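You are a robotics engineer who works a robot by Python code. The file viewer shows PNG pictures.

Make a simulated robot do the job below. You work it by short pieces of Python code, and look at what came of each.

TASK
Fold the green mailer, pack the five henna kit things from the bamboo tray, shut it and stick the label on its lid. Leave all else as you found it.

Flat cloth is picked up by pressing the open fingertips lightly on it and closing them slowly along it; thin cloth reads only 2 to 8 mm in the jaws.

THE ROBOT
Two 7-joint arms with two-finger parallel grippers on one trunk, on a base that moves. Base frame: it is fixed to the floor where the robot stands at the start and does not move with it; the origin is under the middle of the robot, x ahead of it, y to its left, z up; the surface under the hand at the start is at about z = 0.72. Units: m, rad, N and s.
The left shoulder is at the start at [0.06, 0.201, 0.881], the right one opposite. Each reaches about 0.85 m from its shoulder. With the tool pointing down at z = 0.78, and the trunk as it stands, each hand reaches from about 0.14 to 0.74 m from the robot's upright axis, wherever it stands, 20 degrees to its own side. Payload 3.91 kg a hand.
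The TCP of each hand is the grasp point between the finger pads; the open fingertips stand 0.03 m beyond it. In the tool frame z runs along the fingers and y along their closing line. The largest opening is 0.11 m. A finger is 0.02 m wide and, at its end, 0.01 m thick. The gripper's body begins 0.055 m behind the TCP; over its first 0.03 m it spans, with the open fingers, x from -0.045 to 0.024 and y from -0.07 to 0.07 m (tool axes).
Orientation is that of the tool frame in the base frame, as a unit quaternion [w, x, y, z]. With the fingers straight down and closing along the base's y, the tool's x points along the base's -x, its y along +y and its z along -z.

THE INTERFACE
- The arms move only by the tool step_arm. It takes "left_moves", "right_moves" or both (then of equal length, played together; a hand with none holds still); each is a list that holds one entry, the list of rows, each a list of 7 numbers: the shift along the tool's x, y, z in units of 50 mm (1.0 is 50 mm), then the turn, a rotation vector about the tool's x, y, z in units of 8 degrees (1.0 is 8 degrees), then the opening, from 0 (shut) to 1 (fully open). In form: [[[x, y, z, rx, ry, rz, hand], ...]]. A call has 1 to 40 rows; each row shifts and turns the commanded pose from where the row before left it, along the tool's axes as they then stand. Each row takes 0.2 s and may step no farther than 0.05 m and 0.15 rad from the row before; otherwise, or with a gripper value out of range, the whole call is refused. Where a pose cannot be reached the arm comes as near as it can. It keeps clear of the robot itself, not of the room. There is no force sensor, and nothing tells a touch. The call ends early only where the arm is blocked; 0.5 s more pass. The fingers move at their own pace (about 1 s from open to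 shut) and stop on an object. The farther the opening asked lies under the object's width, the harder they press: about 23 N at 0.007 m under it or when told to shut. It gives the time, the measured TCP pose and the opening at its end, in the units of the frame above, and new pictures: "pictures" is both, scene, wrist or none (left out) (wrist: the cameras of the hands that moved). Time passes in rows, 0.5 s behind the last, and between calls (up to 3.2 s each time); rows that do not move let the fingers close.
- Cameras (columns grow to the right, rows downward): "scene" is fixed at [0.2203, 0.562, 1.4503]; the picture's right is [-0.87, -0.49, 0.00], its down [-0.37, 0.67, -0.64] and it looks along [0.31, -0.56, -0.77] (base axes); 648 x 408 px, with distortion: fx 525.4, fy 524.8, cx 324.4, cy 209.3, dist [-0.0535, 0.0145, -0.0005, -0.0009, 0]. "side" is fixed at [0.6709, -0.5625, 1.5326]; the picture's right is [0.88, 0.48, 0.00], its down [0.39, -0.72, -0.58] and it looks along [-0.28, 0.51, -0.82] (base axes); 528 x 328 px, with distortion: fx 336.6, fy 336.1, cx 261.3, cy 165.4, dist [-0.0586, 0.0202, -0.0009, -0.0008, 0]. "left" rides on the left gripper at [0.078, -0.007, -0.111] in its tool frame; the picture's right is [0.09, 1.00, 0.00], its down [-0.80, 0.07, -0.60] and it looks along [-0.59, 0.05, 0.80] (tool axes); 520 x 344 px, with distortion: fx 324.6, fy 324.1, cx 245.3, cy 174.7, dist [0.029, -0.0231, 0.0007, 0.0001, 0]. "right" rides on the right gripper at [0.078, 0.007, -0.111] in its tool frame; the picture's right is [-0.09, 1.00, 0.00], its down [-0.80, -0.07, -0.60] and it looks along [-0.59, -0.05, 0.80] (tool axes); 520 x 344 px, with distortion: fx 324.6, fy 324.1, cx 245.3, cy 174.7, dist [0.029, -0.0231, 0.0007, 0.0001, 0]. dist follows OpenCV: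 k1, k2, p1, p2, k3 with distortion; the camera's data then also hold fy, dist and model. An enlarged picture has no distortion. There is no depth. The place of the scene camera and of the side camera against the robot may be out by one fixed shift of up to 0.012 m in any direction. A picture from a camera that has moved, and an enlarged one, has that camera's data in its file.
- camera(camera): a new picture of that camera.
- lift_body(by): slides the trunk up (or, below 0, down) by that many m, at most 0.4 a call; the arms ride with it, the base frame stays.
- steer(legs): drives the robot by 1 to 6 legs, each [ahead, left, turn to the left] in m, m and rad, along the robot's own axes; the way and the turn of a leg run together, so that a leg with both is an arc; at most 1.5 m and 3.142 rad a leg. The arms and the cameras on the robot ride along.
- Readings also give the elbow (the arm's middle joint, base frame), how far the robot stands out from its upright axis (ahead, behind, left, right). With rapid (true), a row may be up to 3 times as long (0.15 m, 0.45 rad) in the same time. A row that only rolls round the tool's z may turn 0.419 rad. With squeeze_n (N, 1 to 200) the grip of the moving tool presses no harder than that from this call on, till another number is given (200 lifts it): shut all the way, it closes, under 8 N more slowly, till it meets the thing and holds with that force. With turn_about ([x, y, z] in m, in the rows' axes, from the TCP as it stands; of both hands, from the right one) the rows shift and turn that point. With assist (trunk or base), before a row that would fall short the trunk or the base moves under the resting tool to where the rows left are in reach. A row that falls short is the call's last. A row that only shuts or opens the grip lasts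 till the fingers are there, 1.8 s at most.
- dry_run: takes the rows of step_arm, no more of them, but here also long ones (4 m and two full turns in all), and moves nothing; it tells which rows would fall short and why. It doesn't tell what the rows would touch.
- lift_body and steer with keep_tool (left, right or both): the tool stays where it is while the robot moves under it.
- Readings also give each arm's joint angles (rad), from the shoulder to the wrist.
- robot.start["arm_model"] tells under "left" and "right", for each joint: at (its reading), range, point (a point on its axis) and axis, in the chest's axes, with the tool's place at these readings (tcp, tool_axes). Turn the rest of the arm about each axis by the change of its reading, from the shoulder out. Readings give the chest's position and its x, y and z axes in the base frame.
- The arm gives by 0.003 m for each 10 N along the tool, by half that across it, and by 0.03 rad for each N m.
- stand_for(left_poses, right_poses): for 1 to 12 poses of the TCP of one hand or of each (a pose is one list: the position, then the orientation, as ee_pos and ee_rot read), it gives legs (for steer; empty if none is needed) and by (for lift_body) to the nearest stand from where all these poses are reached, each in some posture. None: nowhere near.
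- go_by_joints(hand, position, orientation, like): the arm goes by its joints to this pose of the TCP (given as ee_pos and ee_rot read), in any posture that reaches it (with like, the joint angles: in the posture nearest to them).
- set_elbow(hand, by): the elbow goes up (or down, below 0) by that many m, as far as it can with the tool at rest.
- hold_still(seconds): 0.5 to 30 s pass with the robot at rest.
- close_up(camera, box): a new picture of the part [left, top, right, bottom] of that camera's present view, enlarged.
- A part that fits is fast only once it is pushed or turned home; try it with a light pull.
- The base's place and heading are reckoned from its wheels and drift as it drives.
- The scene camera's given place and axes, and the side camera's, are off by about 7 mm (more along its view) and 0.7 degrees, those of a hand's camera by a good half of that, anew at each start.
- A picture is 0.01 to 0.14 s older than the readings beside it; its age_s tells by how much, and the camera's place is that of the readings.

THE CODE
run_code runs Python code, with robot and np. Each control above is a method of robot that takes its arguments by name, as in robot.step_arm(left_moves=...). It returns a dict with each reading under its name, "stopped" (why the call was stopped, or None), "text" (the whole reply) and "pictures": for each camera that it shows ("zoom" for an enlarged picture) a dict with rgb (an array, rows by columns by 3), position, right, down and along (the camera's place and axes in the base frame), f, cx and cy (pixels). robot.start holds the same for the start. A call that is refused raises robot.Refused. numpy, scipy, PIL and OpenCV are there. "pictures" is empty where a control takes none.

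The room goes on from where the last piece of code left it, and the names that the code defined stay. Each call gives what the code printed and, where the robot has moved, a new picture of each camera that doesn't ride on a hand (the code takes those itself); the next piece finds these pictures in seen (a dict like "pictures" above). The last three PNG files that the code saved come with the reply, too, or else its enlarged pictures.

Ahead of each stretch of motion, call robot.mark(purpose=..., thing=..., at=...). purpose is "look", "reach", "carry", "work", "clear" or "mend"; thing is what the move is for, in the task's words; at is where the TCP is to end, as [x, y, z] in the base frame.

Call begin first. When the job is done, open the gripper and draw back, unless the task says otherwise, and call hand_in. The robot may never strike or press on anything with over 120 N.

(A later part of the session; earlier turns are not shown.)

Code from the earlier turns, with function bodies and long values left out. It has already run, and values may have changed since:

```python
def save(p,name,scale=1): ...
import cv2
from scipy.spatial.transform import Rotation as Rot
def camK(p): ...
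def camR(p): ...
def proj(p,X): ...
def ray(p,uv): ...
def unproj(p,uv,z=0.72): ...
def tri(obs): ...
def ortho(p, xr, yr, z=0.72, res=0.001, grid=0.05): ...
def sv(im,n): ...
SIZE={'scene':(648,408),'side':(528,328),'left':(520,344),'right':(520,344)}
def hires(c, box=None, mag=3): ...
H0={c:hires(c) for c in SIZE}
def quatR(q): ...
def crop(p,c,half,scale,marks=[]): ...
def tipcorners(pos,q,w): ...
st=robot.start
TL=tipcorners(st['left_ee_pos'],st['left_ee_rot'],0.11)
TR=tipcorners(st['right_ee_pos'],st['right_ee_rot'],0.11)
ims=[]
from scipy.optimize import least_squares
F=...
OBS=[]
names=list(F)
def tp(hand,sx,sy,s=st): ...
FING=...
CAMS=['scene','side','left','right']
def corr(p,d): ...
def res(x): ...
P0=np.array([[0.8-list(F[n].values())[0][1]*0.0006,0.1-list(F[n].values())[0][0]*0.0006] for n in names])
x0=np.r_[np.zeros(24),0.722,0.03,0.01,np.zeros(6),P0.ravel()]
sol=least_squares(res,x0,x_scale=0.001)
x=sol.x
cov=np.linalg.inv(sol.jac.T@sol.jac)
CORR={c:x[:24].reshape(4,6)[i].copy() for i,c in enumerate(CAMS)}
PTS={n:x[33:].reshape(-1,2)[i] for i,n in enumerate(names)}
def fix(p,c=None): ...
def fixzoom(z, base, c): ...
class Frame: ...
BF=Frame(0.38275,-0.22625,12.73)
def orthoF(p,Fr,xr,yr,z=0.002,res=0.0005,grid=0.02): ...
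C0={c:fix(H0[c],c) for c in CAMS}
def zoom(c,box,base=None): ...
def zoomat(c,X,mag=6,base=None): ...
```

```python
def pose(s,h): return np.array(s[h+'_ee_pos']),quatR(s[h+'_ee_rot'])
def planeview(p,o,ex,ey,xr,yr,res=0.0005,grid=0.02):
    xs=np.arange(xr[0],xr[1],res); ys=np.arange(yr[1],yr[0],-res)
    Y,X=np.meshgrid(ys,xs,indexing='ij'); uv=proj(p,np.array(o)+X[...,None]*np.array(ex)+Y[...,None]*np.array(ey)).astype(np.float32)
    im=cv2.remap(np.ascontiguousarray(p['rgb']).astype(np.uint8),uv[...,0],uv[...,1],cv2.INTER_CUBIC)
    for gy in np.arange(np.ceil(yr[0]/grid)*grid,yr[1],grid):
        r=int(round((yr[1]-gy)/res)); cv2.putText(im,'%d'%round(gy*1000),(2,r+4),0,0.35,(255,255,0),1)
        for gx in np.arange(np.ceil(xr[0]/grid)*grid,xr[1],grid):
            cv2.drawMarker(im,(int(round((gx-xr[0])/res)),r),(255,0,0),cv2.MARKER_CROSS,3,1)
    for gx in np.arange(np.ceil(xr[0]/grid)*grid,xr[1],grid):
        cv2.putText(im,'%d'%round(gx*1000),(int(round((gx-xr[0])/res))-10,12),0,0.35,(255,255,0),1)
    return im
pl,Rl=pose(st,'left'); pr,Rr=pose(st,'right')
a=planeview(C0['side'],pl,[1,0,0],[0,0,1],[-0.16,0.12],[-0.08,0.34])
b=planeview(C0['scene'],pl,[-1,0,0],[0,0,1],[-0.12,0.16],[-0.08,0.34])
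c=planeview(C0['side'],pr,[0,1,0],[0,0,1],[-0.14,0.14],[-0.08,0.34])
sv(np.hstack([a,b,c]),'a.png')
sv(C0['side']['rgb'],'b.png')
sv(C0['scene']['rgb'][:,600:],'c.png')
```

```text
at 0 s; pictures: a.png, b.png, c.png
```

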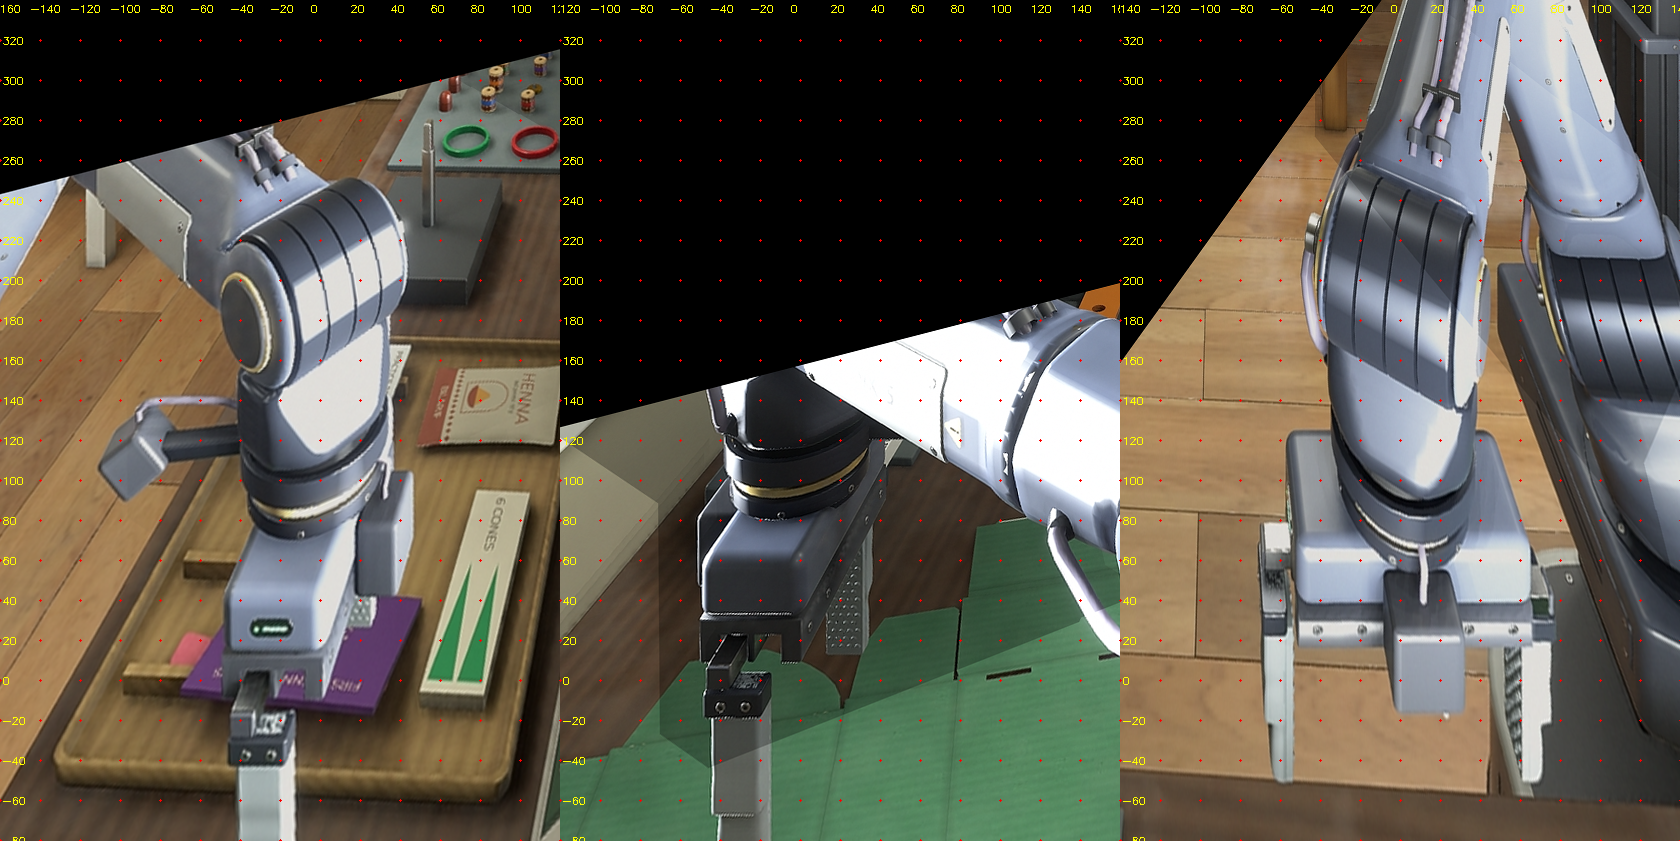

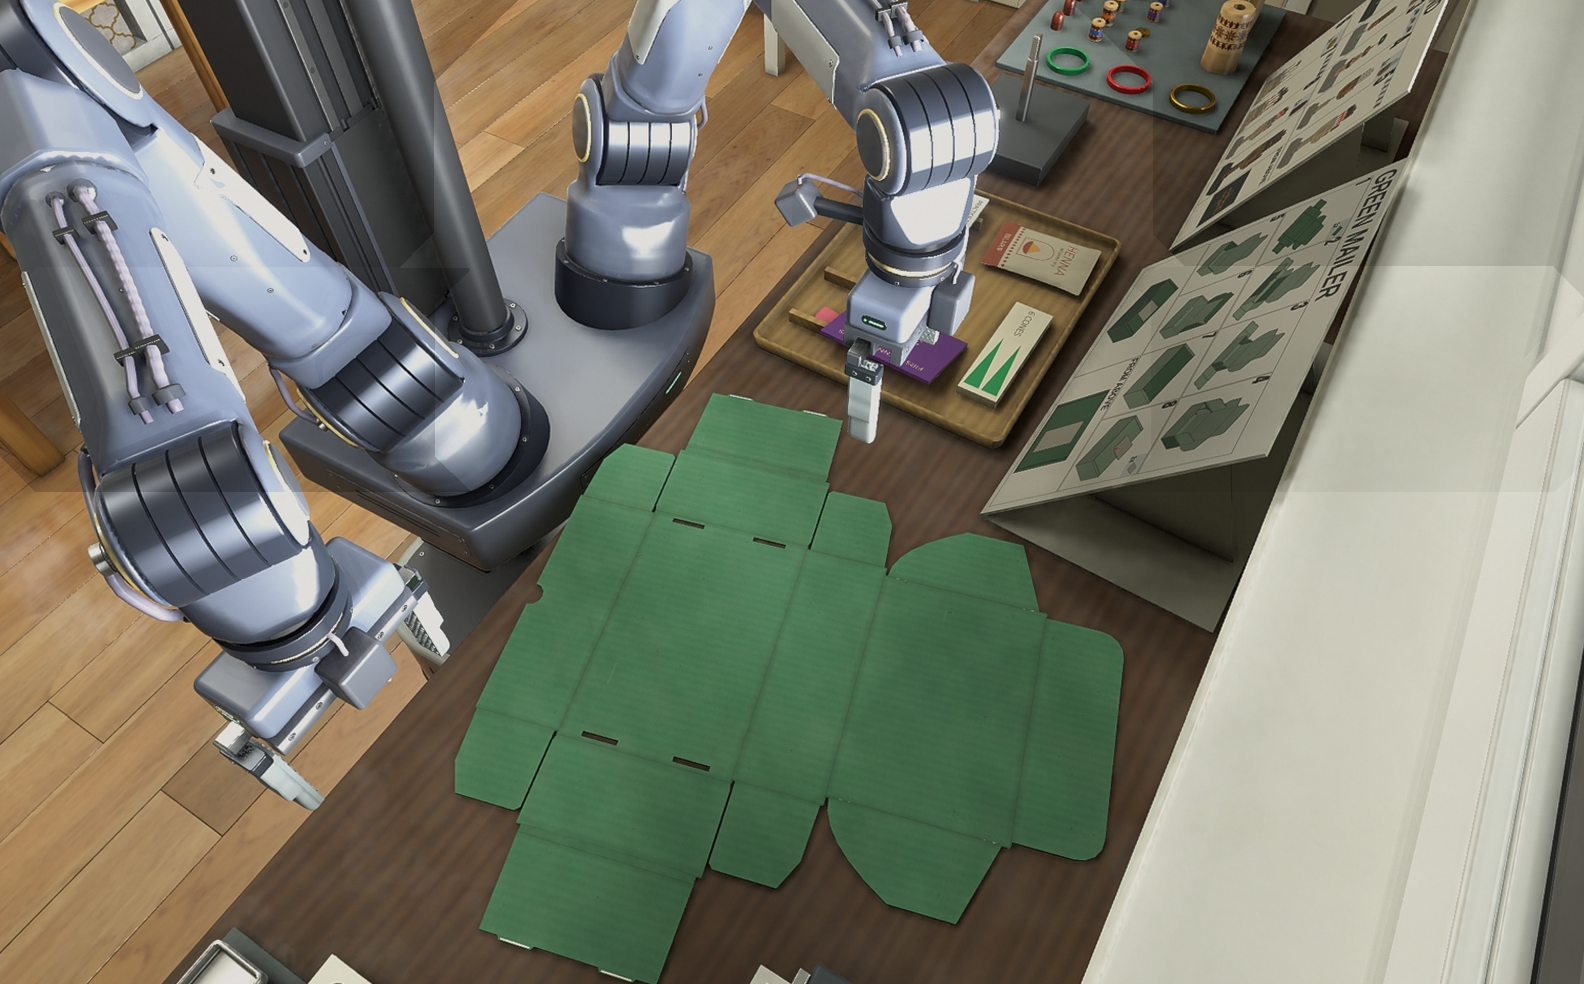

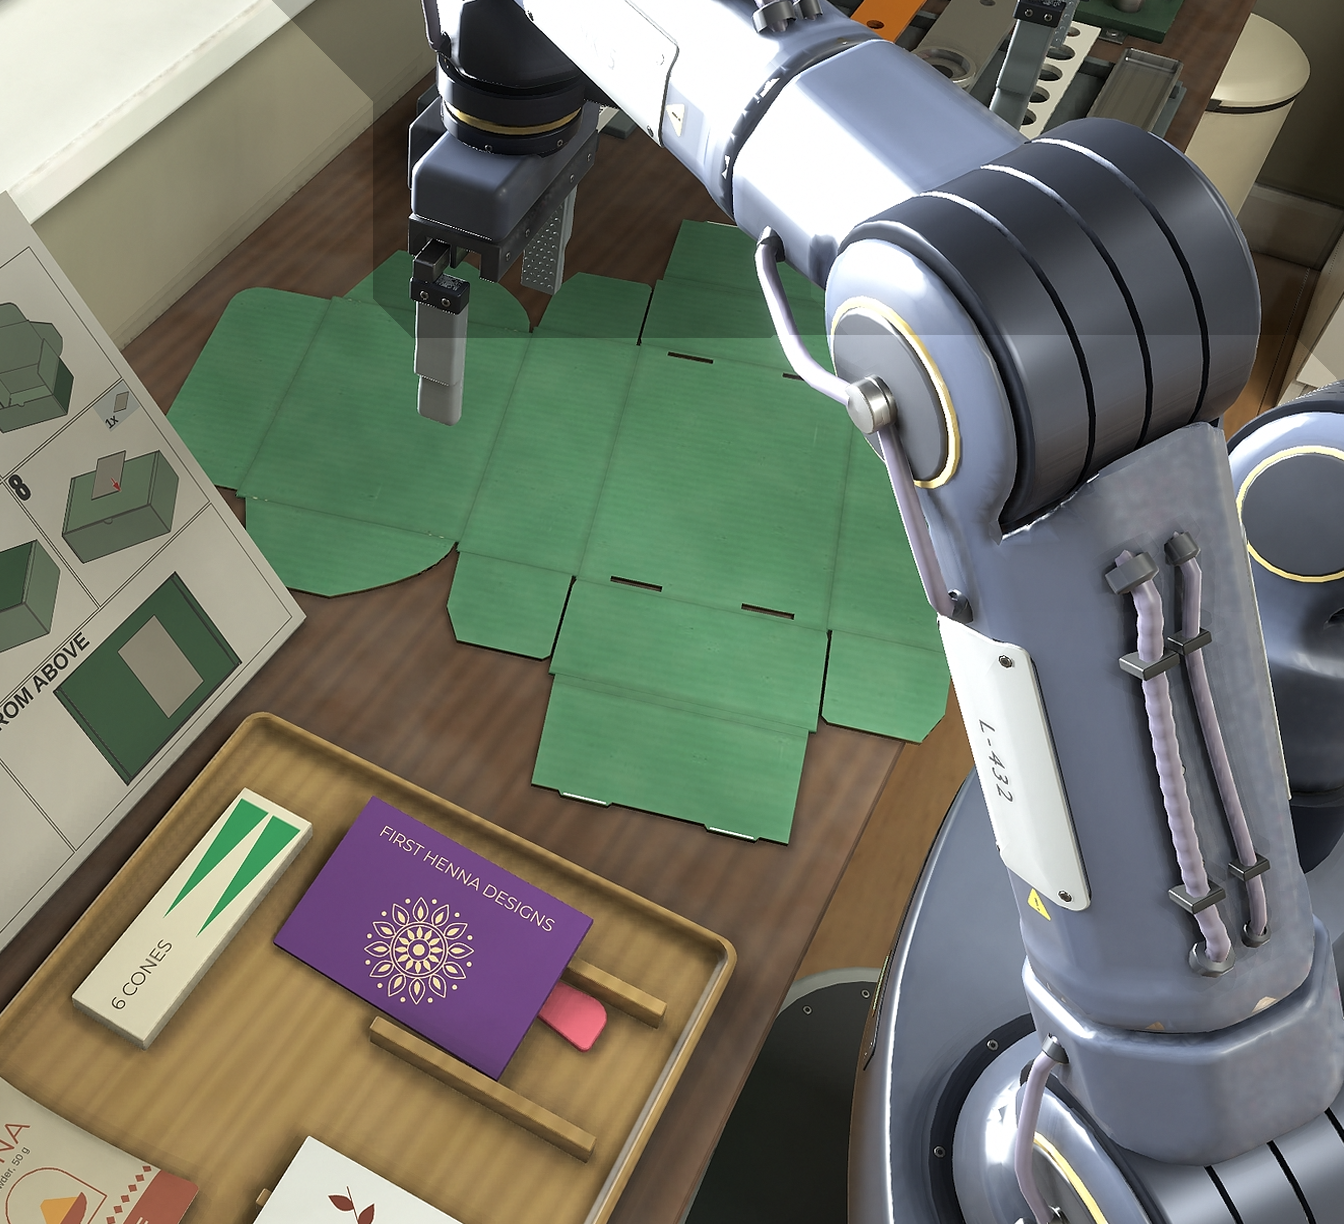

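```python
lib=r'''
from scipy.interpolate import PchipInterpolator, CubicHermiteSpline
from scipy.spatial.transform import Slerp
def unit(v): v=np.asarray(v,float); return v/np.linalg.norm(v)
def ori(z,x):
    z=unit(z); x=np.asarray(x,float); x=unit(x-z*(x@z)); return np.c_[x,np.cross(z,x),z]
def rot(ax,deg): return Rot.from_rotvec(unit(ax)*np.radians(deg)).as_matrix()
def ang(Ra,Rb): return np.linalg.norm(Rot.from_matrix(Ra.T@Rb).as_rotvec())
def toq(R): q=Rot.from_matrix(R).as_quat(); return [q[3],q[0],q[1],q[2]]
EX,EY,EZ=np.eye(3)
def P(pt,R,w,tp=(0,0,30),Fr=None):
    """pose that puts tool point tp (mm) at pt (mm, box frame); R in box frame; w opening in mm"""
    Fr=Fr or BF; Rw=Fr.R@R
    return (Fr.w(np.array(pt,float)/1000)-Rw@np.array(tp,float)/1000,Rw,w/1000)
def W(p,R,w): return (np.array(p,float),R,w/1000)
def path(start,wps,v=0.035,om=0.11,ease=True):
    """flowing path through way poses; a way pose may carry a 4th entry: speed (m a row) of the stretch that leads to it"""
    ks=[start]+[k[:3] for k in wps]; T=[0.]
    for a,b,k in zip(ks[:-1],ks[1:],wps):
        vv=k[3] if len(k)>3 else v
        T.append(T[-1]+max(np.linalg.norm(b[0]-a[0])/vv,ang(a[1],b[1])/om,0.3))
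    T=np.array(T)
    def sp(Y):
        Y=np.array(Y,float); d=PchipInterpolator(T,Y).derivative()(T)
        if ease: d[0]*=0.3; d[-1]*=0.2
        return CubicHermiteSpline(T,Y,d)
    ps=sp([k[0] for k in ks]); A=np.r_[0,np.cumsum([ang(a[1],b[1])+1e-7 for a,b in zip(ks[:-1],ks[1:])])]; As=sp(A)
    sl=Slerp(A,Rot.from_matrix([k[1] for k in ks])); n=int(np.ceil(T[-1]))
    while True:
        ts=np.linspace(0,T[-1],n+1)
        out=[(ps(t),sl(np.clip(As(t),0,A[-1])).as_matrix(),float(np.interp(t,T,[k[2] for k in ks]))) for t in ts]
        if all(np.linalg.norm(b[0]-a[0])<0.049 and ang(a[1],b[1])<0.147 for a,b in zip(out[:-1],out[1:])): return out[1:]
        n+=1
def torows(start,seq):
    rows=[]; p,R,_=start
    for q,S,w in seq:
        rows.append([float(x) for x in np.r_[R.T@(q-p)/0.05,Rot.from_matrix(R.T@S).as_rotvec()/np.radians(8),np.clip(w/0.11,0,1)]]); p,R=q,S
    return rows
def padseq(L,Rr):
    n=max(len(L or []),len(Rr or []))
    return [None if not s else list(s)+[s[-1]]*(n-len(s)) for s in (L,Rr)]
def dry(L=None,R=None):
    L,R=padseq(L,R); n=len(L or R); k=int(np.ceil(n/40)); idx=sorted(set(list(range(k-1,n,k))+[n-1]))[-40:]; a={}
    if L: a['left_moves']=[torows(CMD['left'],[L[i] for i in idx])]
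    if R: a['right_moves']=[torows(CMD['right'],[R[i] for i in idx])]
    try: t=robot.dry_run(**a)['text']
    except robot.Refused as e: t='REFUSED '+str(e)
    print('dry',n,'rows:',t); return t
def report(r):
    for h in('left','right'):
        p,Rm=pose(r,h); c=CMD[h]
        print(h,'tip(box mm)',np.round(BF.l(p+Rm@[0,0,0.03])*1000,1),'err mm',np.round((p-c[0])@BF.R*1000,1),'err deg',np.round(np.degrees(Rot.from_matrix(Rm@c[1].T).as_rotvec())@BF.R,1),'w',round(r[h+'_width']*1000,1),'q',np.round(r[h+'_joint angles'],2))
    print('t',r['time'],'stopped',r['stopped'],'chest z',r['chest position'][2])
def go(L=None,R=None,**kw):
    global LAST
    L,R=padseq(L,R); n=len(L or R); k=int(np.ceil(n/40)); m=int(np.ceil(n/k))
    for i in range(0,n,m):
        a={}
        if L: a['left_moves']=[torows(CMD['left'],L[i:i+m])]
        if R: a['right_moves']=[torows(CMD['right'],R[i:i+m])]
        r=robot.step_arm(**a,**kw); LAST=r; LOG.append((dict(CMD),a,{k_:v for k_,v in r.items() if k_!='pictures'}))
        if L: CMD['left']=L[i:i+m][-1]
        if R: CMD['right']=R[i:i+m][-1]
        if r['stopped']: print('STOPPED',r['text']); break
    report(r); return r
def mark(purpose,thing,k): robot.mark(purpose=purpose,thing=thing,at=[round(float(x),4) for x in k[0]])
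# ---- arm model
AM=robot.start['arm_model']
def fk(h,q,s=None):
    s=s or LAST; m=AM[h]; R=np.eye(3); t=np.zeros(3); pts=[]; axs=[]
    for i in range(7):
        pt=R@np.array(m['point'][i])+t; ax=R@unit(m['axis'][i]); pts.append(pt); axs.append(ax)
        Q=Rot.from_rotvec(ax*(q[i]-m['at'][i])).as_matrix(); R=Q@R; t=Q@(t-pt)+pt
    C=np.array(s['chest axes']).T; o=np.array(s['chest position'])
    U,_,Vt=np.linalg.svd(np.array(m['tool_axes']).T)
    return o+C@(R@np.array(m['tcp'])+t),C@R@U@Vt,np.array(pts)@C.T+o,np.array(axs)@C.T
def ik(h,k,q,it=25):
    q=np.array(q,float); rg=np.array(AM[h]['range']); mid=rg.mean(1); half=(rg[:,1]-rg[:,0])/2
    for _ in range(it):
        p,R,pts,axs=fk(h,q); e=np.r_[k[0]-p,0.3*Rot.from_matrix(k[1]@R.T).as_rotvec()]
        if np.linalg.norm(e)<2e-4: break
        J=np.r_[np.cross(axs,p-pts).T,0.3*axs.T]; Ji=J.T@np.linalg.inv(J@J.T+1e-4*np.eye(6))
        u=(q-mid)/half; dq=Ji@e+(np.eye(7)-Ji@J)@(-0.15*u**7)
        q=np.clip(q+np.clip(dq,-0.3,0.3),rg[:,0],rg[:,1])
    return q,np.linalg.norm(e),pts
# ---- hand shape (tool axes, mm)
def handboxes(w):
    w=w*500
    return {'f+':((-10,w,12),(10,w+10,30)),'f-':((-10,-w-10,12),(10,-w,30)),'F+':((-10.5,w,-55),(10.5,w+15,12)),'F-':((-10.5,-w-15,-55),(10.5,-w,12)),
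     'body':((-24,-59,-115),(24,59,-55)),'pod':((-45,-18,-115),(-24,18,-58)),'cam':((62,-24,-150),(112,24,-103)),'stalk':((30,-10,-150),(70,10,-125))}
def sdbox(X,lo,hi):
    lo=np.array(lo)/1000; hi=np.array(hi)/1000; d=np.maximum(lo-X,X-hi); return np.linalg.norm(np.maximum(d,0),axis=1)+np.minimum(d.max(1),0)
def sdcap(X,a,b,r):
    t=np.clip((X-a)@(b-a)/((b-a)@(b-a)),0,1); return np.linalg.norm(X-a-t[:,None]*(b-a),axis=1)-r
def handsd(k,X,pts=None):
    Xl=(X-k[0])@k[1]; o={n:sdbox(Xl,*b) for n,b in handboxes(k[2]).items()}
    o['wrist']=np.minimum(sdcap(Xl,np.array([0,0,-.125]),np.array([0,0,-.2]),0.042),np.linalg.norm(Xl-[0,0,-.205],axis=1)-0.056)
    if pts is not None: o['fore']=sdcap(X,pts[5],pts[3],0.05); o['upper']=sdcap(X,pts[3],pts[1],0.06)
    return o
_sph=np.array([unit(v) for v in np.random.RandomState(0).randn(60,3)])
def handpts(k,pts=None):
    o=[]
    for n,(lo,hi) in handboxes(k[2]).items():
        g=np.stack(np.meshgrid(*[np.linspace(a,b,max(2,int((b-a)/14)+1)) for a,b in zip(lo,hi)]),-1).reshape(-1,3)/1000; o.append(g)
    o+=[_sph*0.042+[0,0,-.13],_sph*0.042+[0,0,-.16],_sph*0.056+[0,0,-.205]]
    X=np.vstack(o)@k[1].T+k[0]
    if pts is not None: X=np.vstack([X]+[_sph*0.05+pts[5]+(pts[3]-pts[5])*t for t in np.linspace(.15,1,6)])
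    return X
# ---- the blank (box frame, mm); angles in degrees, + is folded in
def panels(a):
    g=lambda n:a.get(n,0.); out={}
    def H(T,pt,ax,d):
        R,t=T; Q=rot(ax,d); pt=np.array(pt,float); return (R@Q,t+R@(pt-Q@pt))
    def put(n,T,poly): out[n]=np.array([[x,y,1.5] for x,y in poly])@T[0].T+T[1]
    I=(np.eye(3),np.zeros(3)); put('base',I,[(-77,-120),(77,-120),(77,120),(-77,120)])
    Tf=H(I,(-77,0,1.5),EY,g('front')); put('front',Tf,[(-77,-117),(-77,117),(-154.5,117),(-154.5,-117)])
    Tb=H(I,(77,0,1.5),-EY,g('back')); put('back',Tb,[(77,-117),(77,117),(155,117),(155,-117)])
    Tl=H(Tb,(155,0,1.5),-EY,g('lid')); put('lid',Tl,[(155,-110),(155,110),(307,110),(307,-110)])
    put('tuck',H(Tl,(307,0,1.5),-EY,g('tuck')),[(307,-105),(307,105),(360,105),(373,99),(379,86),(379,-86),(373,-99),(360,-105)])
    for s,n in((1,'L'),(-1,'R')):
        ear=[(80,117),(80,187),(84,190.5),(137,190.5),(150,165),(153,117)]
        put('fe'+n,H(Tf,(0,117*s,1.5),EX*s,g('fe'+n)),[(-x,y*s) for x,y in ear]); put('be'+n,H(Tb,(0,117*s,1.5),EX*s,g('be'+n)),[(x,y*s) for x,y in ear])
        put('dust'+n,H(Tl,(0,109.5*s,1.5),EX*s,g('dust'+n)),[(x,y*s) for x,y in[(158,109.5),(165,132),(178,149),(200,166),(222,178.3),(275.6,178.3),(300,109.5)]])
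        To=H(I,(0,120*s,1.5),EX*s,g('out'+n)); put('out'+n,To,[(-78,120*s),(78,120*s),(78,199*s),(-78,199*s)])
        Ts=H(To,(0,199*s,1.5),EX*s,g('in'+n)/2); put('sp'+n,Ts,[(-75,199*s),(75,199*s),(75,205*s),(-75,205*s)])
        put('in'+n,H(Ts,(0,205*s,1.5),EX*s,g('in'+n)/2),[(-74.5,205*s),(74.5,205*s),(71,281*s),(-71,281*s)])
    return out
def polypts(poly,step=0.007):
    c=poly.mean(0); o=[]
    for a,b in zip(poly,np.roll(poly,-1,0)):
        n=max(2,int(np.linalg.norm(b-a)/step)+1); m=max(2,int(np.linalg.norm((a+b)/2-c)/(step*1.5))+1)
        e=a+np.linspace(0,1,n)[:,None]*(b-a); o.append((c+np.linspace(0,1,m)[:,None,None]*(e-c)).reshape(-1,3))
    return np.vstack(o)
def boxpts(a,Fr=None): return {n:polypts((Fr or BF).w(p/1000)) for n,p in panels(a).items()}
def drawbox(p,a,Fr=None,scale=1,col=(255,0,0),only=None):
    im=np.ascontiguousarray(p['rgb']).astype(np.uint8)
    if scale!=1: im=cv2.resize(im,None,fx=scale,fy=scale,interpolation=cv2.INTER_CUBIC)
    im=im.copy()
    for n,poly in panels(a).items():
        if only and n not in only: continue
        for u,v in zip(poly,np.roll(poly,-1,0)):
            uv=proj(p,(Fr or BF).w((u+np.linspace(0,1,12)[:,None]*(v-u))/1000)); uv=uv[uv[:,0]>-9000]
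            if len(uv)>1: cv2.polylines(im,[(((uv+0.5)*scale-0.5)*16).astype(np.int32)],False,col,1,cv2.LINE_AA,4)
    return im
STATIC={}
def check(L=None,R=None,a=None,every=1,lim=0.012,skip=()):
    """least clearances along a planned stretch; a: angles, or a list of them, one for each row"""
    L,R=padseq(L,R); n=len(L or R); seq={'left':L or [CMD['left']]*n,'right':R or [CMD['right']]*n}
    q={h:np.array(LAST[h+'_joint angles']) for h in seq}; worst={}; bp=None; qm={h:[9,0,0] for h in seq}
    def note(key,d,i):
        if d<lim and d<worst.get(key,(9,))[0]: worst[key]=(d,i)
    for i in range(n):
        pts={}
        for h in seq:
            q[h],e,pts[h]=ik(h,seq[h][i],q[h]); rg=np.array(AM[h]['range']); mg=np.minimum(q[h]-rg[:,0],rg[:,1]-q[h])
            if mg.min()<qm[h][0]: qm[h]=[round(mg.min(),2),int(mg.argmin())+1,i]
            if e>0.002: note((h,'IK'),-e,i)
        if i%every and i!=n-1: continue
        if a is not None and (bp is None or isinstance(a,list)): bp=boxpts(a[min(i,len(a)-1)] if isinstance(a,list) else a)
        for h in seq:
            for nm,X in {**(bp or {}),**STATIC}.items():
                if nm in skip: continue
                for part,d in handsd(seq[h][i],X,pts[h]).items(): note((h,part,nm),d.min(),i)
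            note((h,'table'),handpts(seq[h][i])[:,2].min()-BF.o[2],i)
        for part,d in handsd(seq['left'][i],handpts(seq['right'][i],pts['right']),pts['left']).items(): note(('hands',part),d.min()-0.01,i)
    print('rows',n,'joint margin',qm,'end q',{h:np.round(q[h],2).tolist() for h in q})
    print('  near:',', '.join('%s %.1f@%d'%('/'.join(k),d*1000,i) for k,(d,i) in sorted(worst.items(),key=lambda x:x[1][0])))
def cam(c): return fix(robot.camera(camera=c)['pictures'][c],c)
'''
exec(lib)
LAST=robot.start; LOG=[]
CMD={'left':(np.array([0.4795,-0.0384,0.9553]),ori(-EZ,-EX),0.11),'right':(np.array([0.3015,-0.4573,0.9454]),ori(-EZ,-EX),0.11)}
BF=Frame(0.38275,-0.22625,12.73,z=0.717)
# instruction card corners
im=C0['side']
c1,_=tri([(C0['side'],(981,515)),(C0['scene'],(904,618))]); print(c1,_)
c2,_=tri([(C0['side'],(1268,456)),(C0['scene'],(608,192))]); print(c2,_)
print(unproj(C0['side'],(1213,631),0.717))
for h in('left','right'): print(fk(h,LAST[h+'_joint angles'])[0],LAST[h+'_ee_pos'])
```

```text
[0.5641 0.0211 0.7212] [array([0.1, 0. ]), array([-0.,  0.])]
[0.755  0.0042 0.9519] [array([-1.8,  0.4]), array([-2.3, -1. ])]
[[0.7971 0.0066 0.717 ]]
[ 0.4776 -0.0374  0.9566] [0.48, -0.0382, 0.9552]
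[ 0.3005 -0.4562  0.9475] [0.3009, -0.4573, 0.9452]
at 0 s; pictures: none, as the robot has not moved
```

```python
dcard=np.array([0.085,0.996,0])*0.42
STATIC['card']=polypts(np.array([c1,c2,c2+dcard,c1+dcard]),0.015)
STATIC['card2']=polypts(np.array([c1,c2,[0.797,0.0,0.717]]),0.015)
STATIC['tray']=polypts(np.array([[0.245,0.12,0.735],[0.547,0.11,0.735],[0.56,0.47,0.735],[0.26,0.48,0.735]]),0.02)
STATIC['wall']=polypts(np.array([[0.80,0.0,0.72],[0.80,0.0,0.95],[0.78,-0.7,0.95],[0.78,-0.7,0.72]]),0.03)
def tilt(lean,az,xh): 
    """tool leaning by lean degrees, its body toward azimuth az (box frame); camera toward xh"""
    d=np.array([np.cos(np.radians(az)),np.sin(np.radians(az)),0]); return ori(-EZ*np.cos(np.radians(lean))-d*np.sin(np.radians(lean)),xh)
RA=tilt(35,90,-EX); RB=tilt(3,180,-EY)
L=path(CMD['left'],[P((48,60,90),tilt(25,90,-EX),20),P((45,25,22),RA,0)])
R=path(CMD['right'],[P((-160,-70,90),tilt(3,180,rot(EZ,-15)@-EY),110,(0,55,30)),P((-158.5,-40,16),RB,110,(0,55,30))])
check(L,R,{},every=2,lim=0.04); dry(L,R)
```

```text
rows 17 joint margin {'left': [np.float64(0.54), 6, 0], 'right': [np.float64(0.3), 4, 16]} end q {'left': [-0.57, 0.87, 0.13, 1.72, 0.05, 0.31, 0.8], 'right': [0.12, 0.02, -0.12, 2.35, -0.5, 0.7, -1.67]}
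  near: left/f+/base 14.8@8, right/f+/front 15.0@16, right/table 15.5@16, left/table 16.3@8, right/f-/base 20.5@16, left/f-/base 20.5@8, left/f+/back 26.5@8, left/F+/base 26.7@8, left/f-/back 30.1@8, right/F+/front 32.8@16, left/F+/back 34.3@8, right/f-/front 34.8@16, left/F-/base 35.2@8, right/F-/base 38.5@16
dry 17 rows: every row is in reach
at 0 s; pictures: scene, side
```

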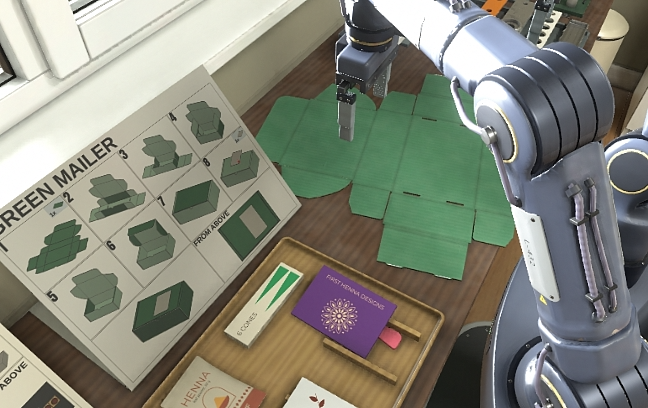

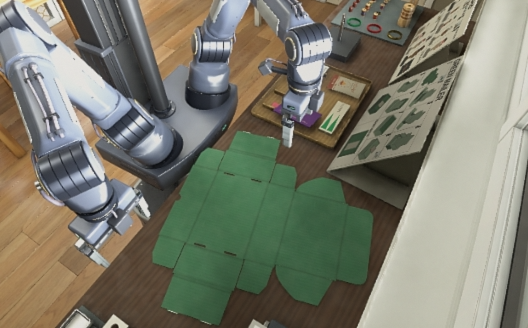

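```python
mark('reach','green mailer: floor panel and front wall',R[-1])
r=go(L,R,pictures='wrist')
for h in('left','right'):
    p=r['pictures'][h]; Rm=quatR(r[h+'_ee_rot']); print(h,'cam in cmd tool frame',(np.array(p['position'])-CMD[h][0])@CMD[h][1],'in read frame',(np.array(p['position'])-r[h+'_ee_pos'])@Rm, 'fk',fk(h,r[h+'_joint angles'])[0]-CMD[h][0])
    sv(drawbox(fix(p,h),{},scale=2.5),h[0]+'.png')
```

```text
left tip(box mm) [43.9 27.2 21.7] err mm [-1.1  2.2 -0.3] err deg [-0.   0.1  0.1] w 0.0 q [-0.57  0.85  0.14  1.73  0.06  0.31  0.8 ]
right tip(box mm) [-102.8  -39.    18.7] err mm [ 0.9  0.9 -0.1] err deg [0.3 0.3 0. ] w 109.7 q [ 0.1   0.02 -0.13  2.35 -0.49  0.71 -1.67]
t 4.5 stopped None chest z 0.8815
left cam in cmd tool frame [ 0.0787 -0.0069 -0.1129] in read frame [ 0.0776 -0.0087 -0.1118] fk [-0.0028  0.0026  0.0025]
right cam in cmd tool frame [ 0.0773  0.006  -0.1108] in read frame [ 0.0776  0.0075 -0.1113] fk [-0.0004  0.0021  0.0023]
at 5 s; pictures: scene, side, l.png, r.png
```

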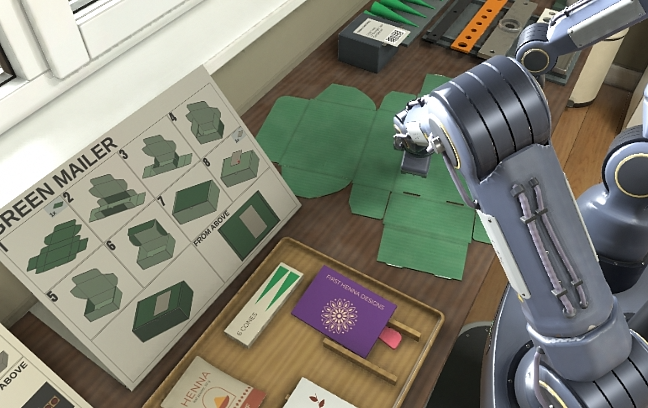

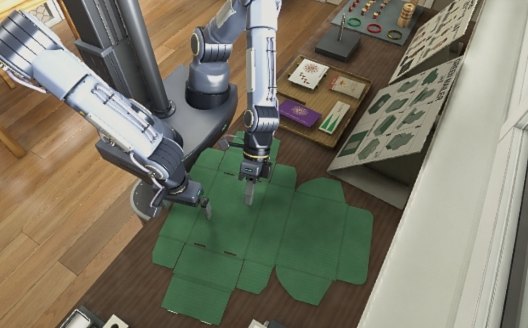

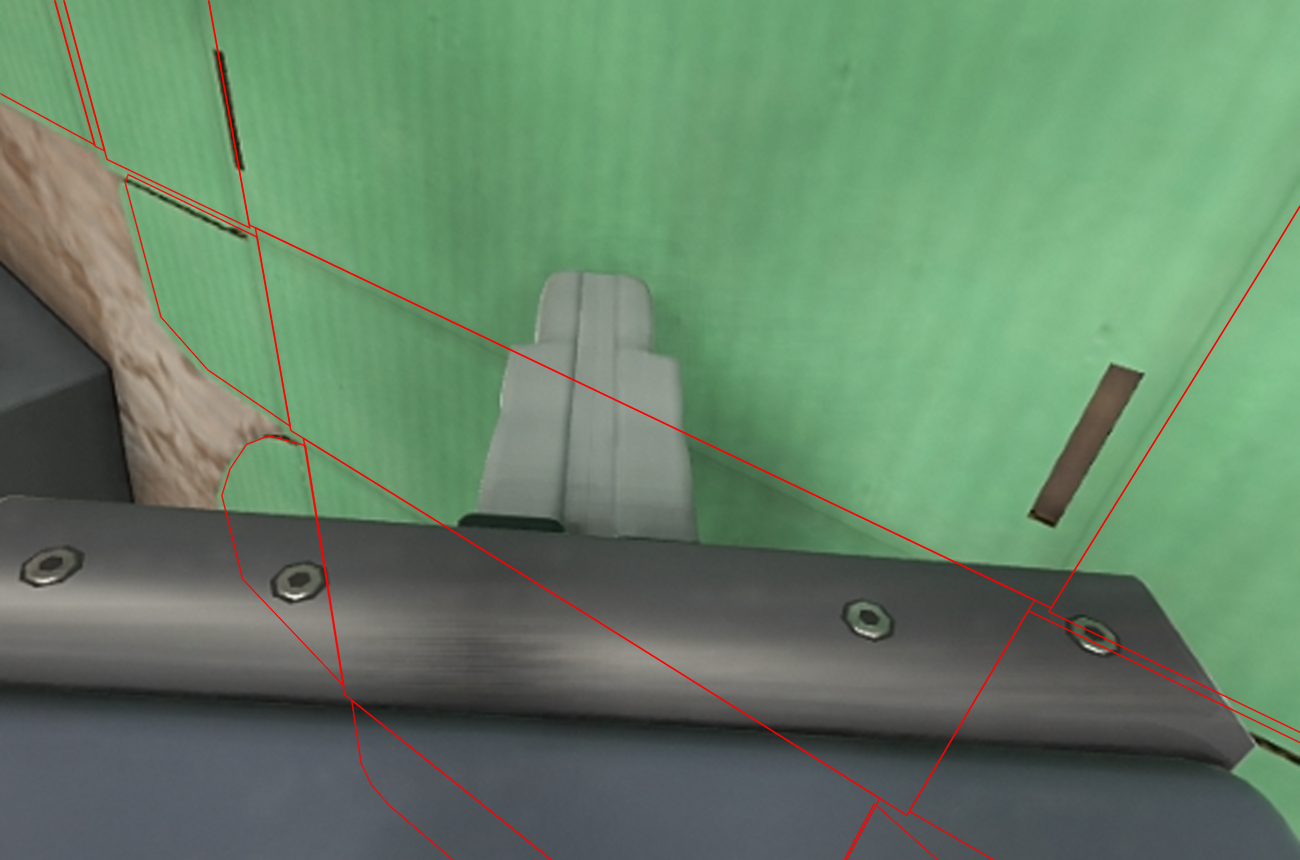

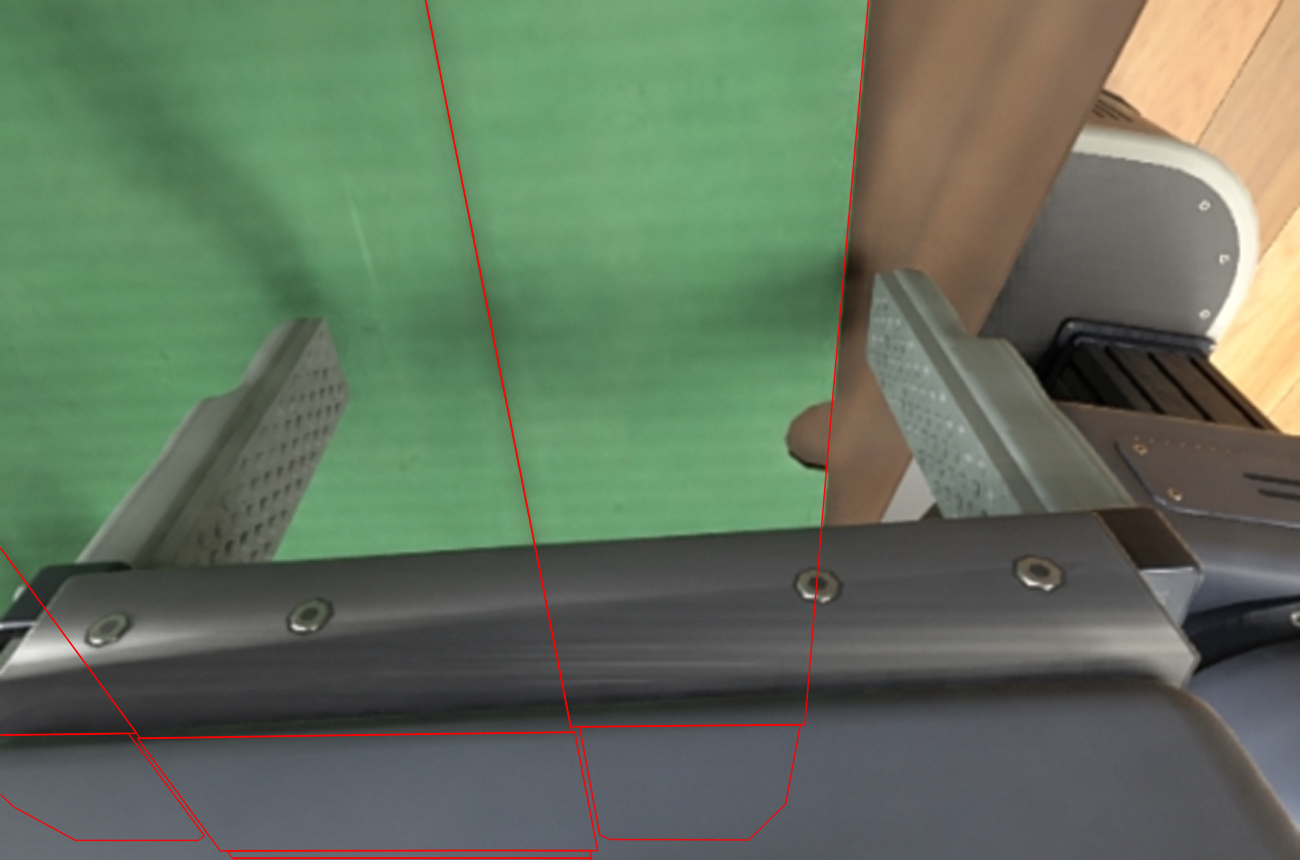

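```python
sc=robot.camera(camera='scene')['pictures']['scene']
ZL=zoom('scene',[325,0,445,76],sc); save(ZL,'a.png',2)
ZT=zoom('side',[262,50,380,150]); save(ZT,'b.png',2.5)
L=path(CMD['left'],[P((45,25,2.7),RA,0)],v=0.007)
R=path(CMD['right'],[P((-158.5,-40,-0.7),RB,110,(0,55,30))],v=0.006)
mark('reach','green mailer: floor panel and front wall',R[-1])
r=go(L,R,pictures='wrist')
def camerr(r):
    for h in('left','right'):
        p=r['pictures'].get(h) or robot.camera(camera=h)['pictures'][h]
        print(h,'cam-based err',np.round((np.array(p['position'])-CMD[h][0]-CMD[h][1]@[0.078,0.007*(1 if h=='right' else -1),-0.111])@BF.R*1000,1),'fk',np.round((fk(h,r[h+'_joint angles'])[0]-CMD[h][0])@BF.R*1000,1))
camerr(r)
save(robot.close_up(camera='right',box=[290,70,410,150])['pictures']['zoom'],'c.png',2)
```

```text
left tip(box mm) [43.9 24.8  9.9] err mm [-1.   0.1  7. ] err deg [-0.6  0.2  0.2] w 0.0 q [-0.55  0.88  0.15  1.74  0.05  0.27  0.78]
right tip(box mm) [-104.9  -39.6    4.4] err mm [-0.8  0.4  2.3] err deg [0. 1. 0.] w 109.6 q [ 0.11  0.07 -0.14  2.36 -0.52  0.66 -1.65]
t 5.6 stopped None chest z 0.8803
left cam-based err [-0.9  2.1  6. ] fk [-0.8  3.1  6.4]
right cam-based err [1.9 2.3 3. ] fk [0.  2.2 3.5]
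at 6 s; pictures: scene, side, a.png, b.png, c.png
```

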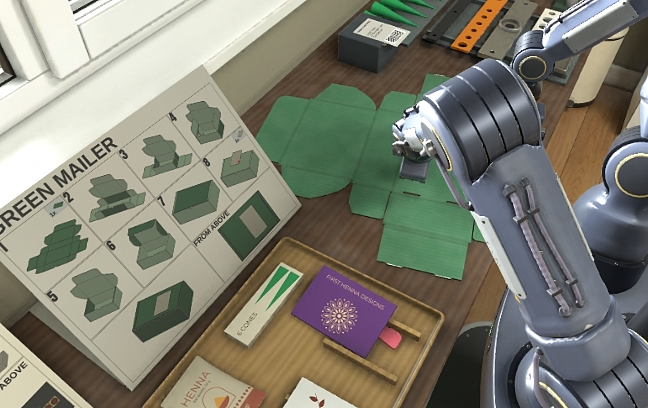

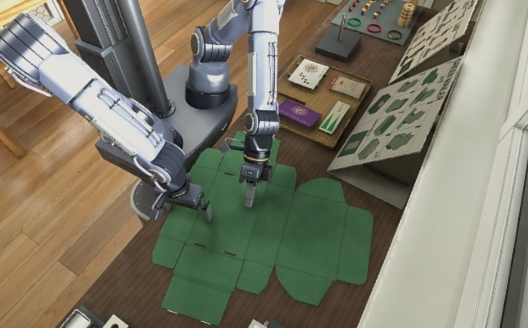

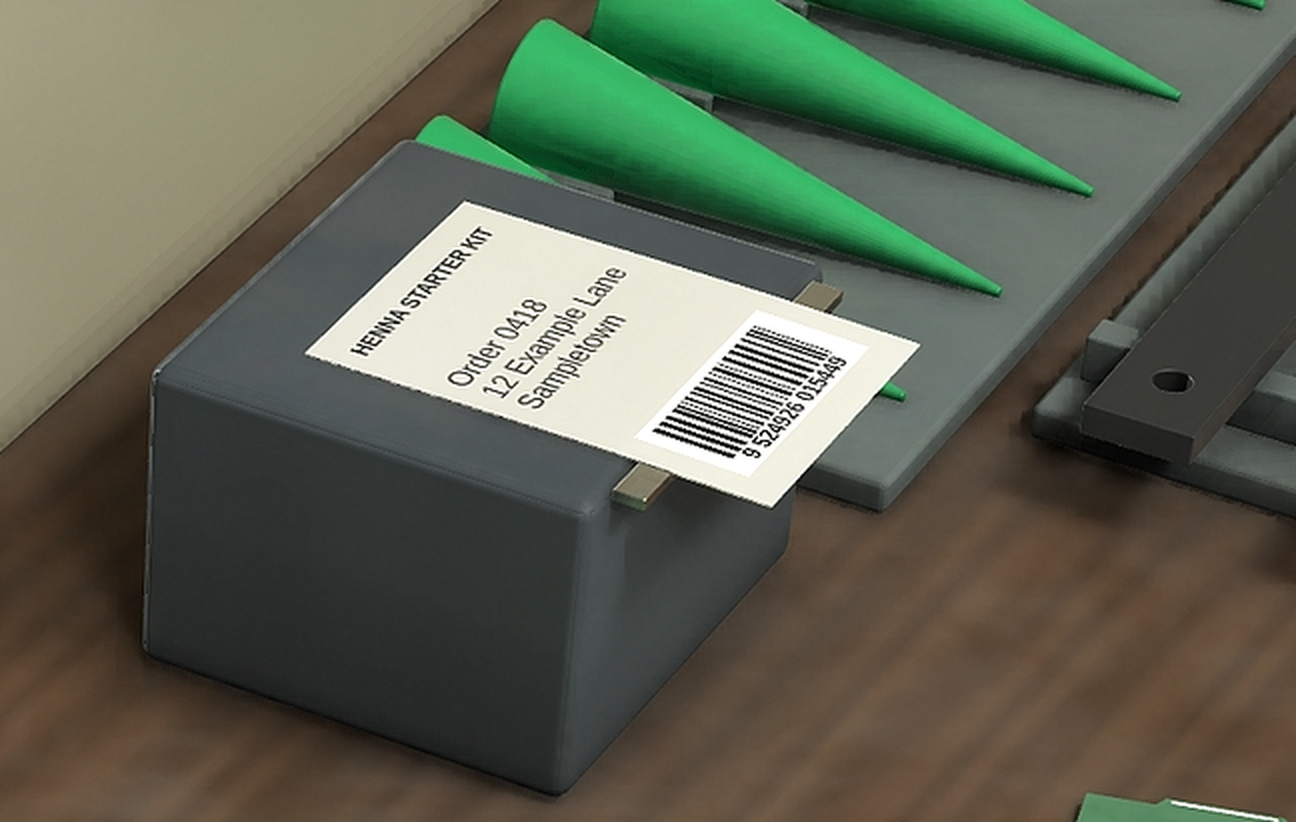

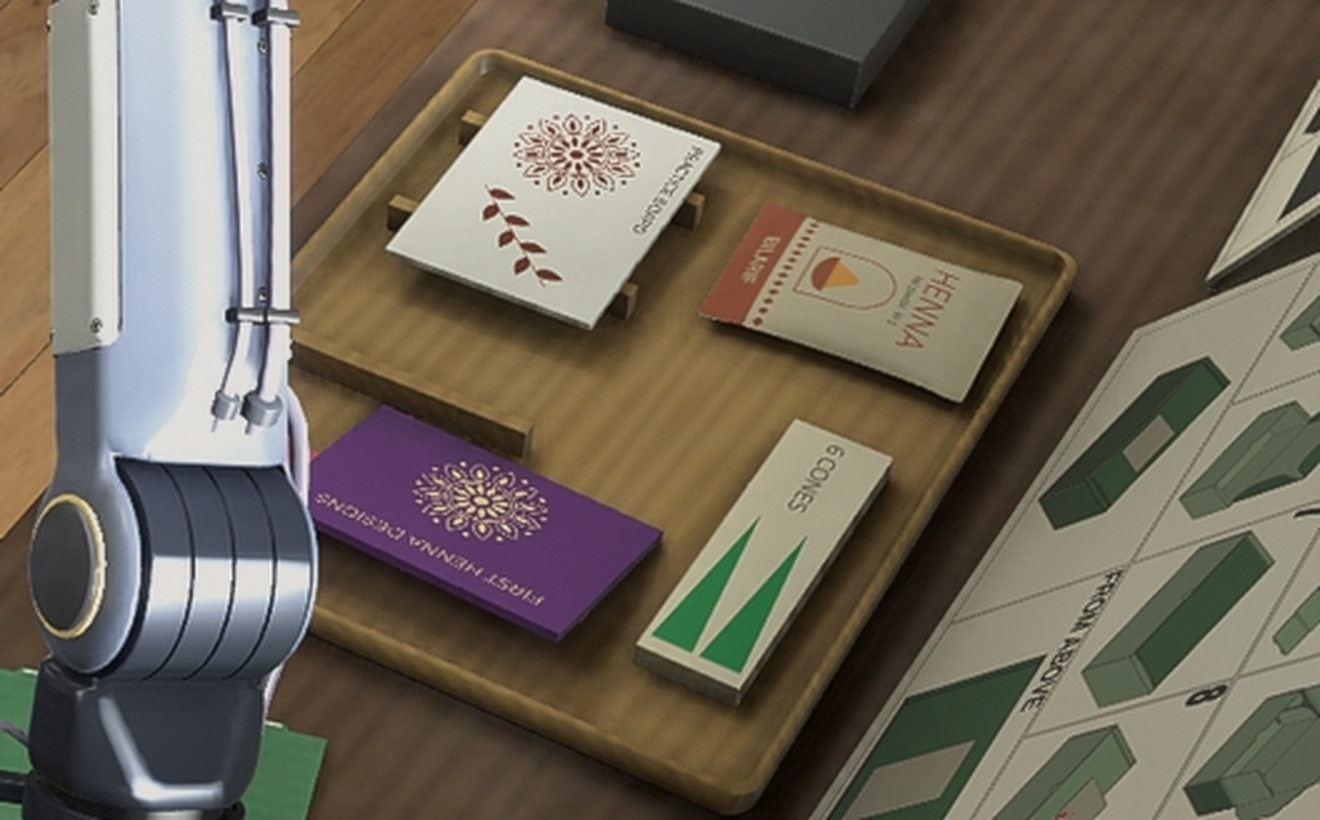

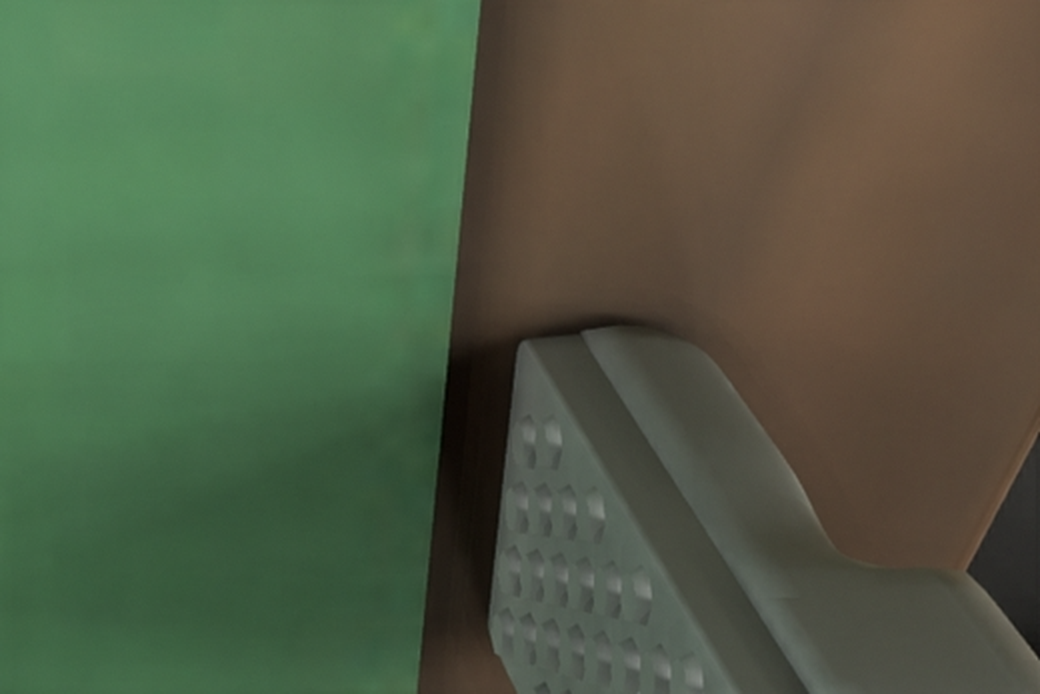

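```python
k=P((-158.5,-40,2.0),RB,0,(0,55,30))
mark('work','green mailer: front wall',k)
r=go(None,[k,k],squeeze_n=3)
camerr(r)
save(robot.close_up(camera='right',box=[280,70,400,150])['pictures']['zoom'],'c.png',2)
```

```text
left tip(box mm) [44.  24.8 10. ] err mm [-0.9  0.1  7.1] err deg [-0.6  0.2  0.2] w 0.0 q [-0.55  0.88  0.15  1.74  0.05  0.27  0.78]
right tip(box mm) [-105.9  -38.3    4.5] err mm [-2.1  1.7 -0.3] err deg [-0.1  0.4  0.2] w 97.2 q [ 0.11  0.06 -0.14  2.37 -0.53  0.65 -1.64]
t 7.2 stopped None chest z 0.8799
left cam-based err [-0.8  2.   6. ] fk [0.  2.3 7.6]
right cam-based err [-0.5  2.1  1.6] fk [-2.5  2.6  0.9]
at 7 s; pictures: scene, side, c.png
```

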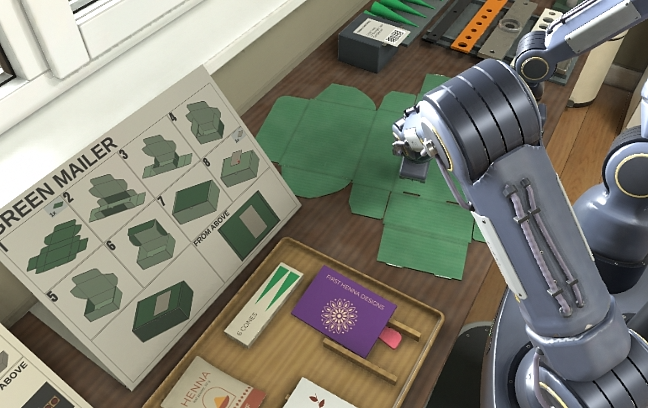

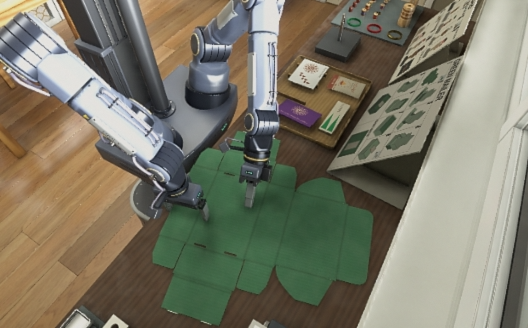

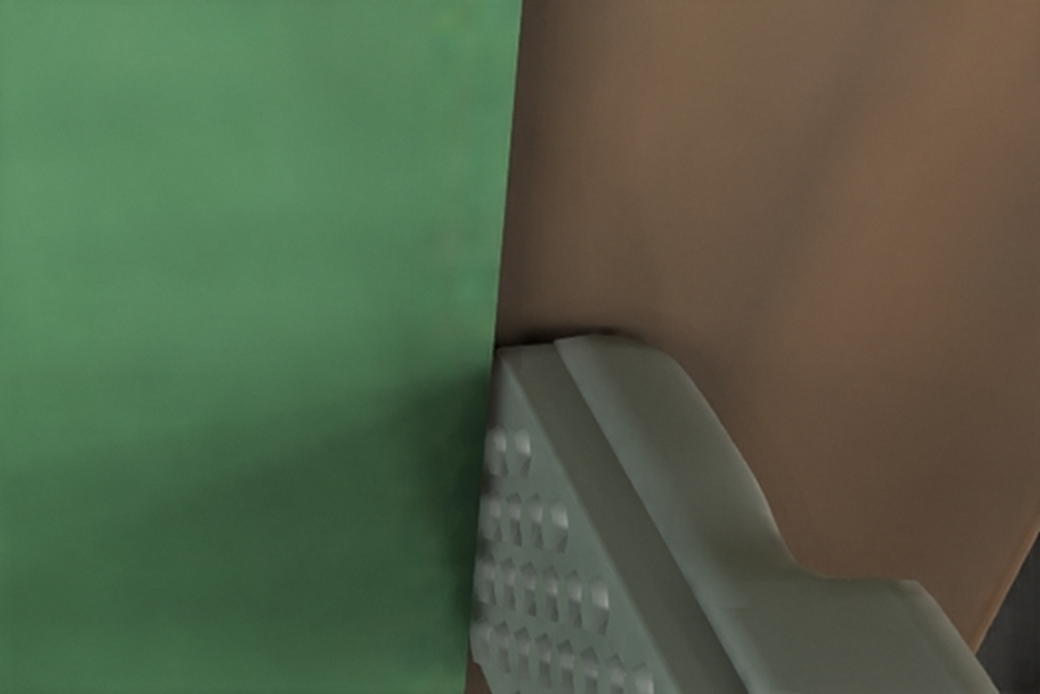

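```python
def fw(th): t=np.radians(th); return P((-81-77.5*np.cos(t),-40,2.0+77.5*np.sin(t)),RB,0,(0,55,30))
R=[fw(t) for t in (1.5,4,8,13,19,25,31,35)]
mark('work','green mailer: front wall',R[-1])
r=go(None,R,pictures='wrist')
sv(drawbox(fix(r['pictures']['right'],'right'),{'front':35},scale=2,only=['front','base']),'a.png')
sv(drawbox(zoomat('side',BF.w([-0.08,-0.05,0.03]),2.5),{'front':35},scale=2),'b.png')
```

```text
left tip(box mm) [44.1 24.7 10. ] err mm [-0.9 -0.   7.1] err deg [-0.6  0.2  0.2] w 0.0 q [-0.55  0.88  0.15  1.74  0.05  0.27  0.78]
right tip(box mm) [-90.4 -37.7  50.2] err mm [-0.9  2.3  0.9] err deg [-0.  -0.1  0.2] w 80.8 q [ 0.07 -0.03 -0.09  2.28 -0.45  0.84 -1.68]
t 9.3 stopped None chest z 0.8799
at 10 s; pictures: scene, side, a.png, b.png
```

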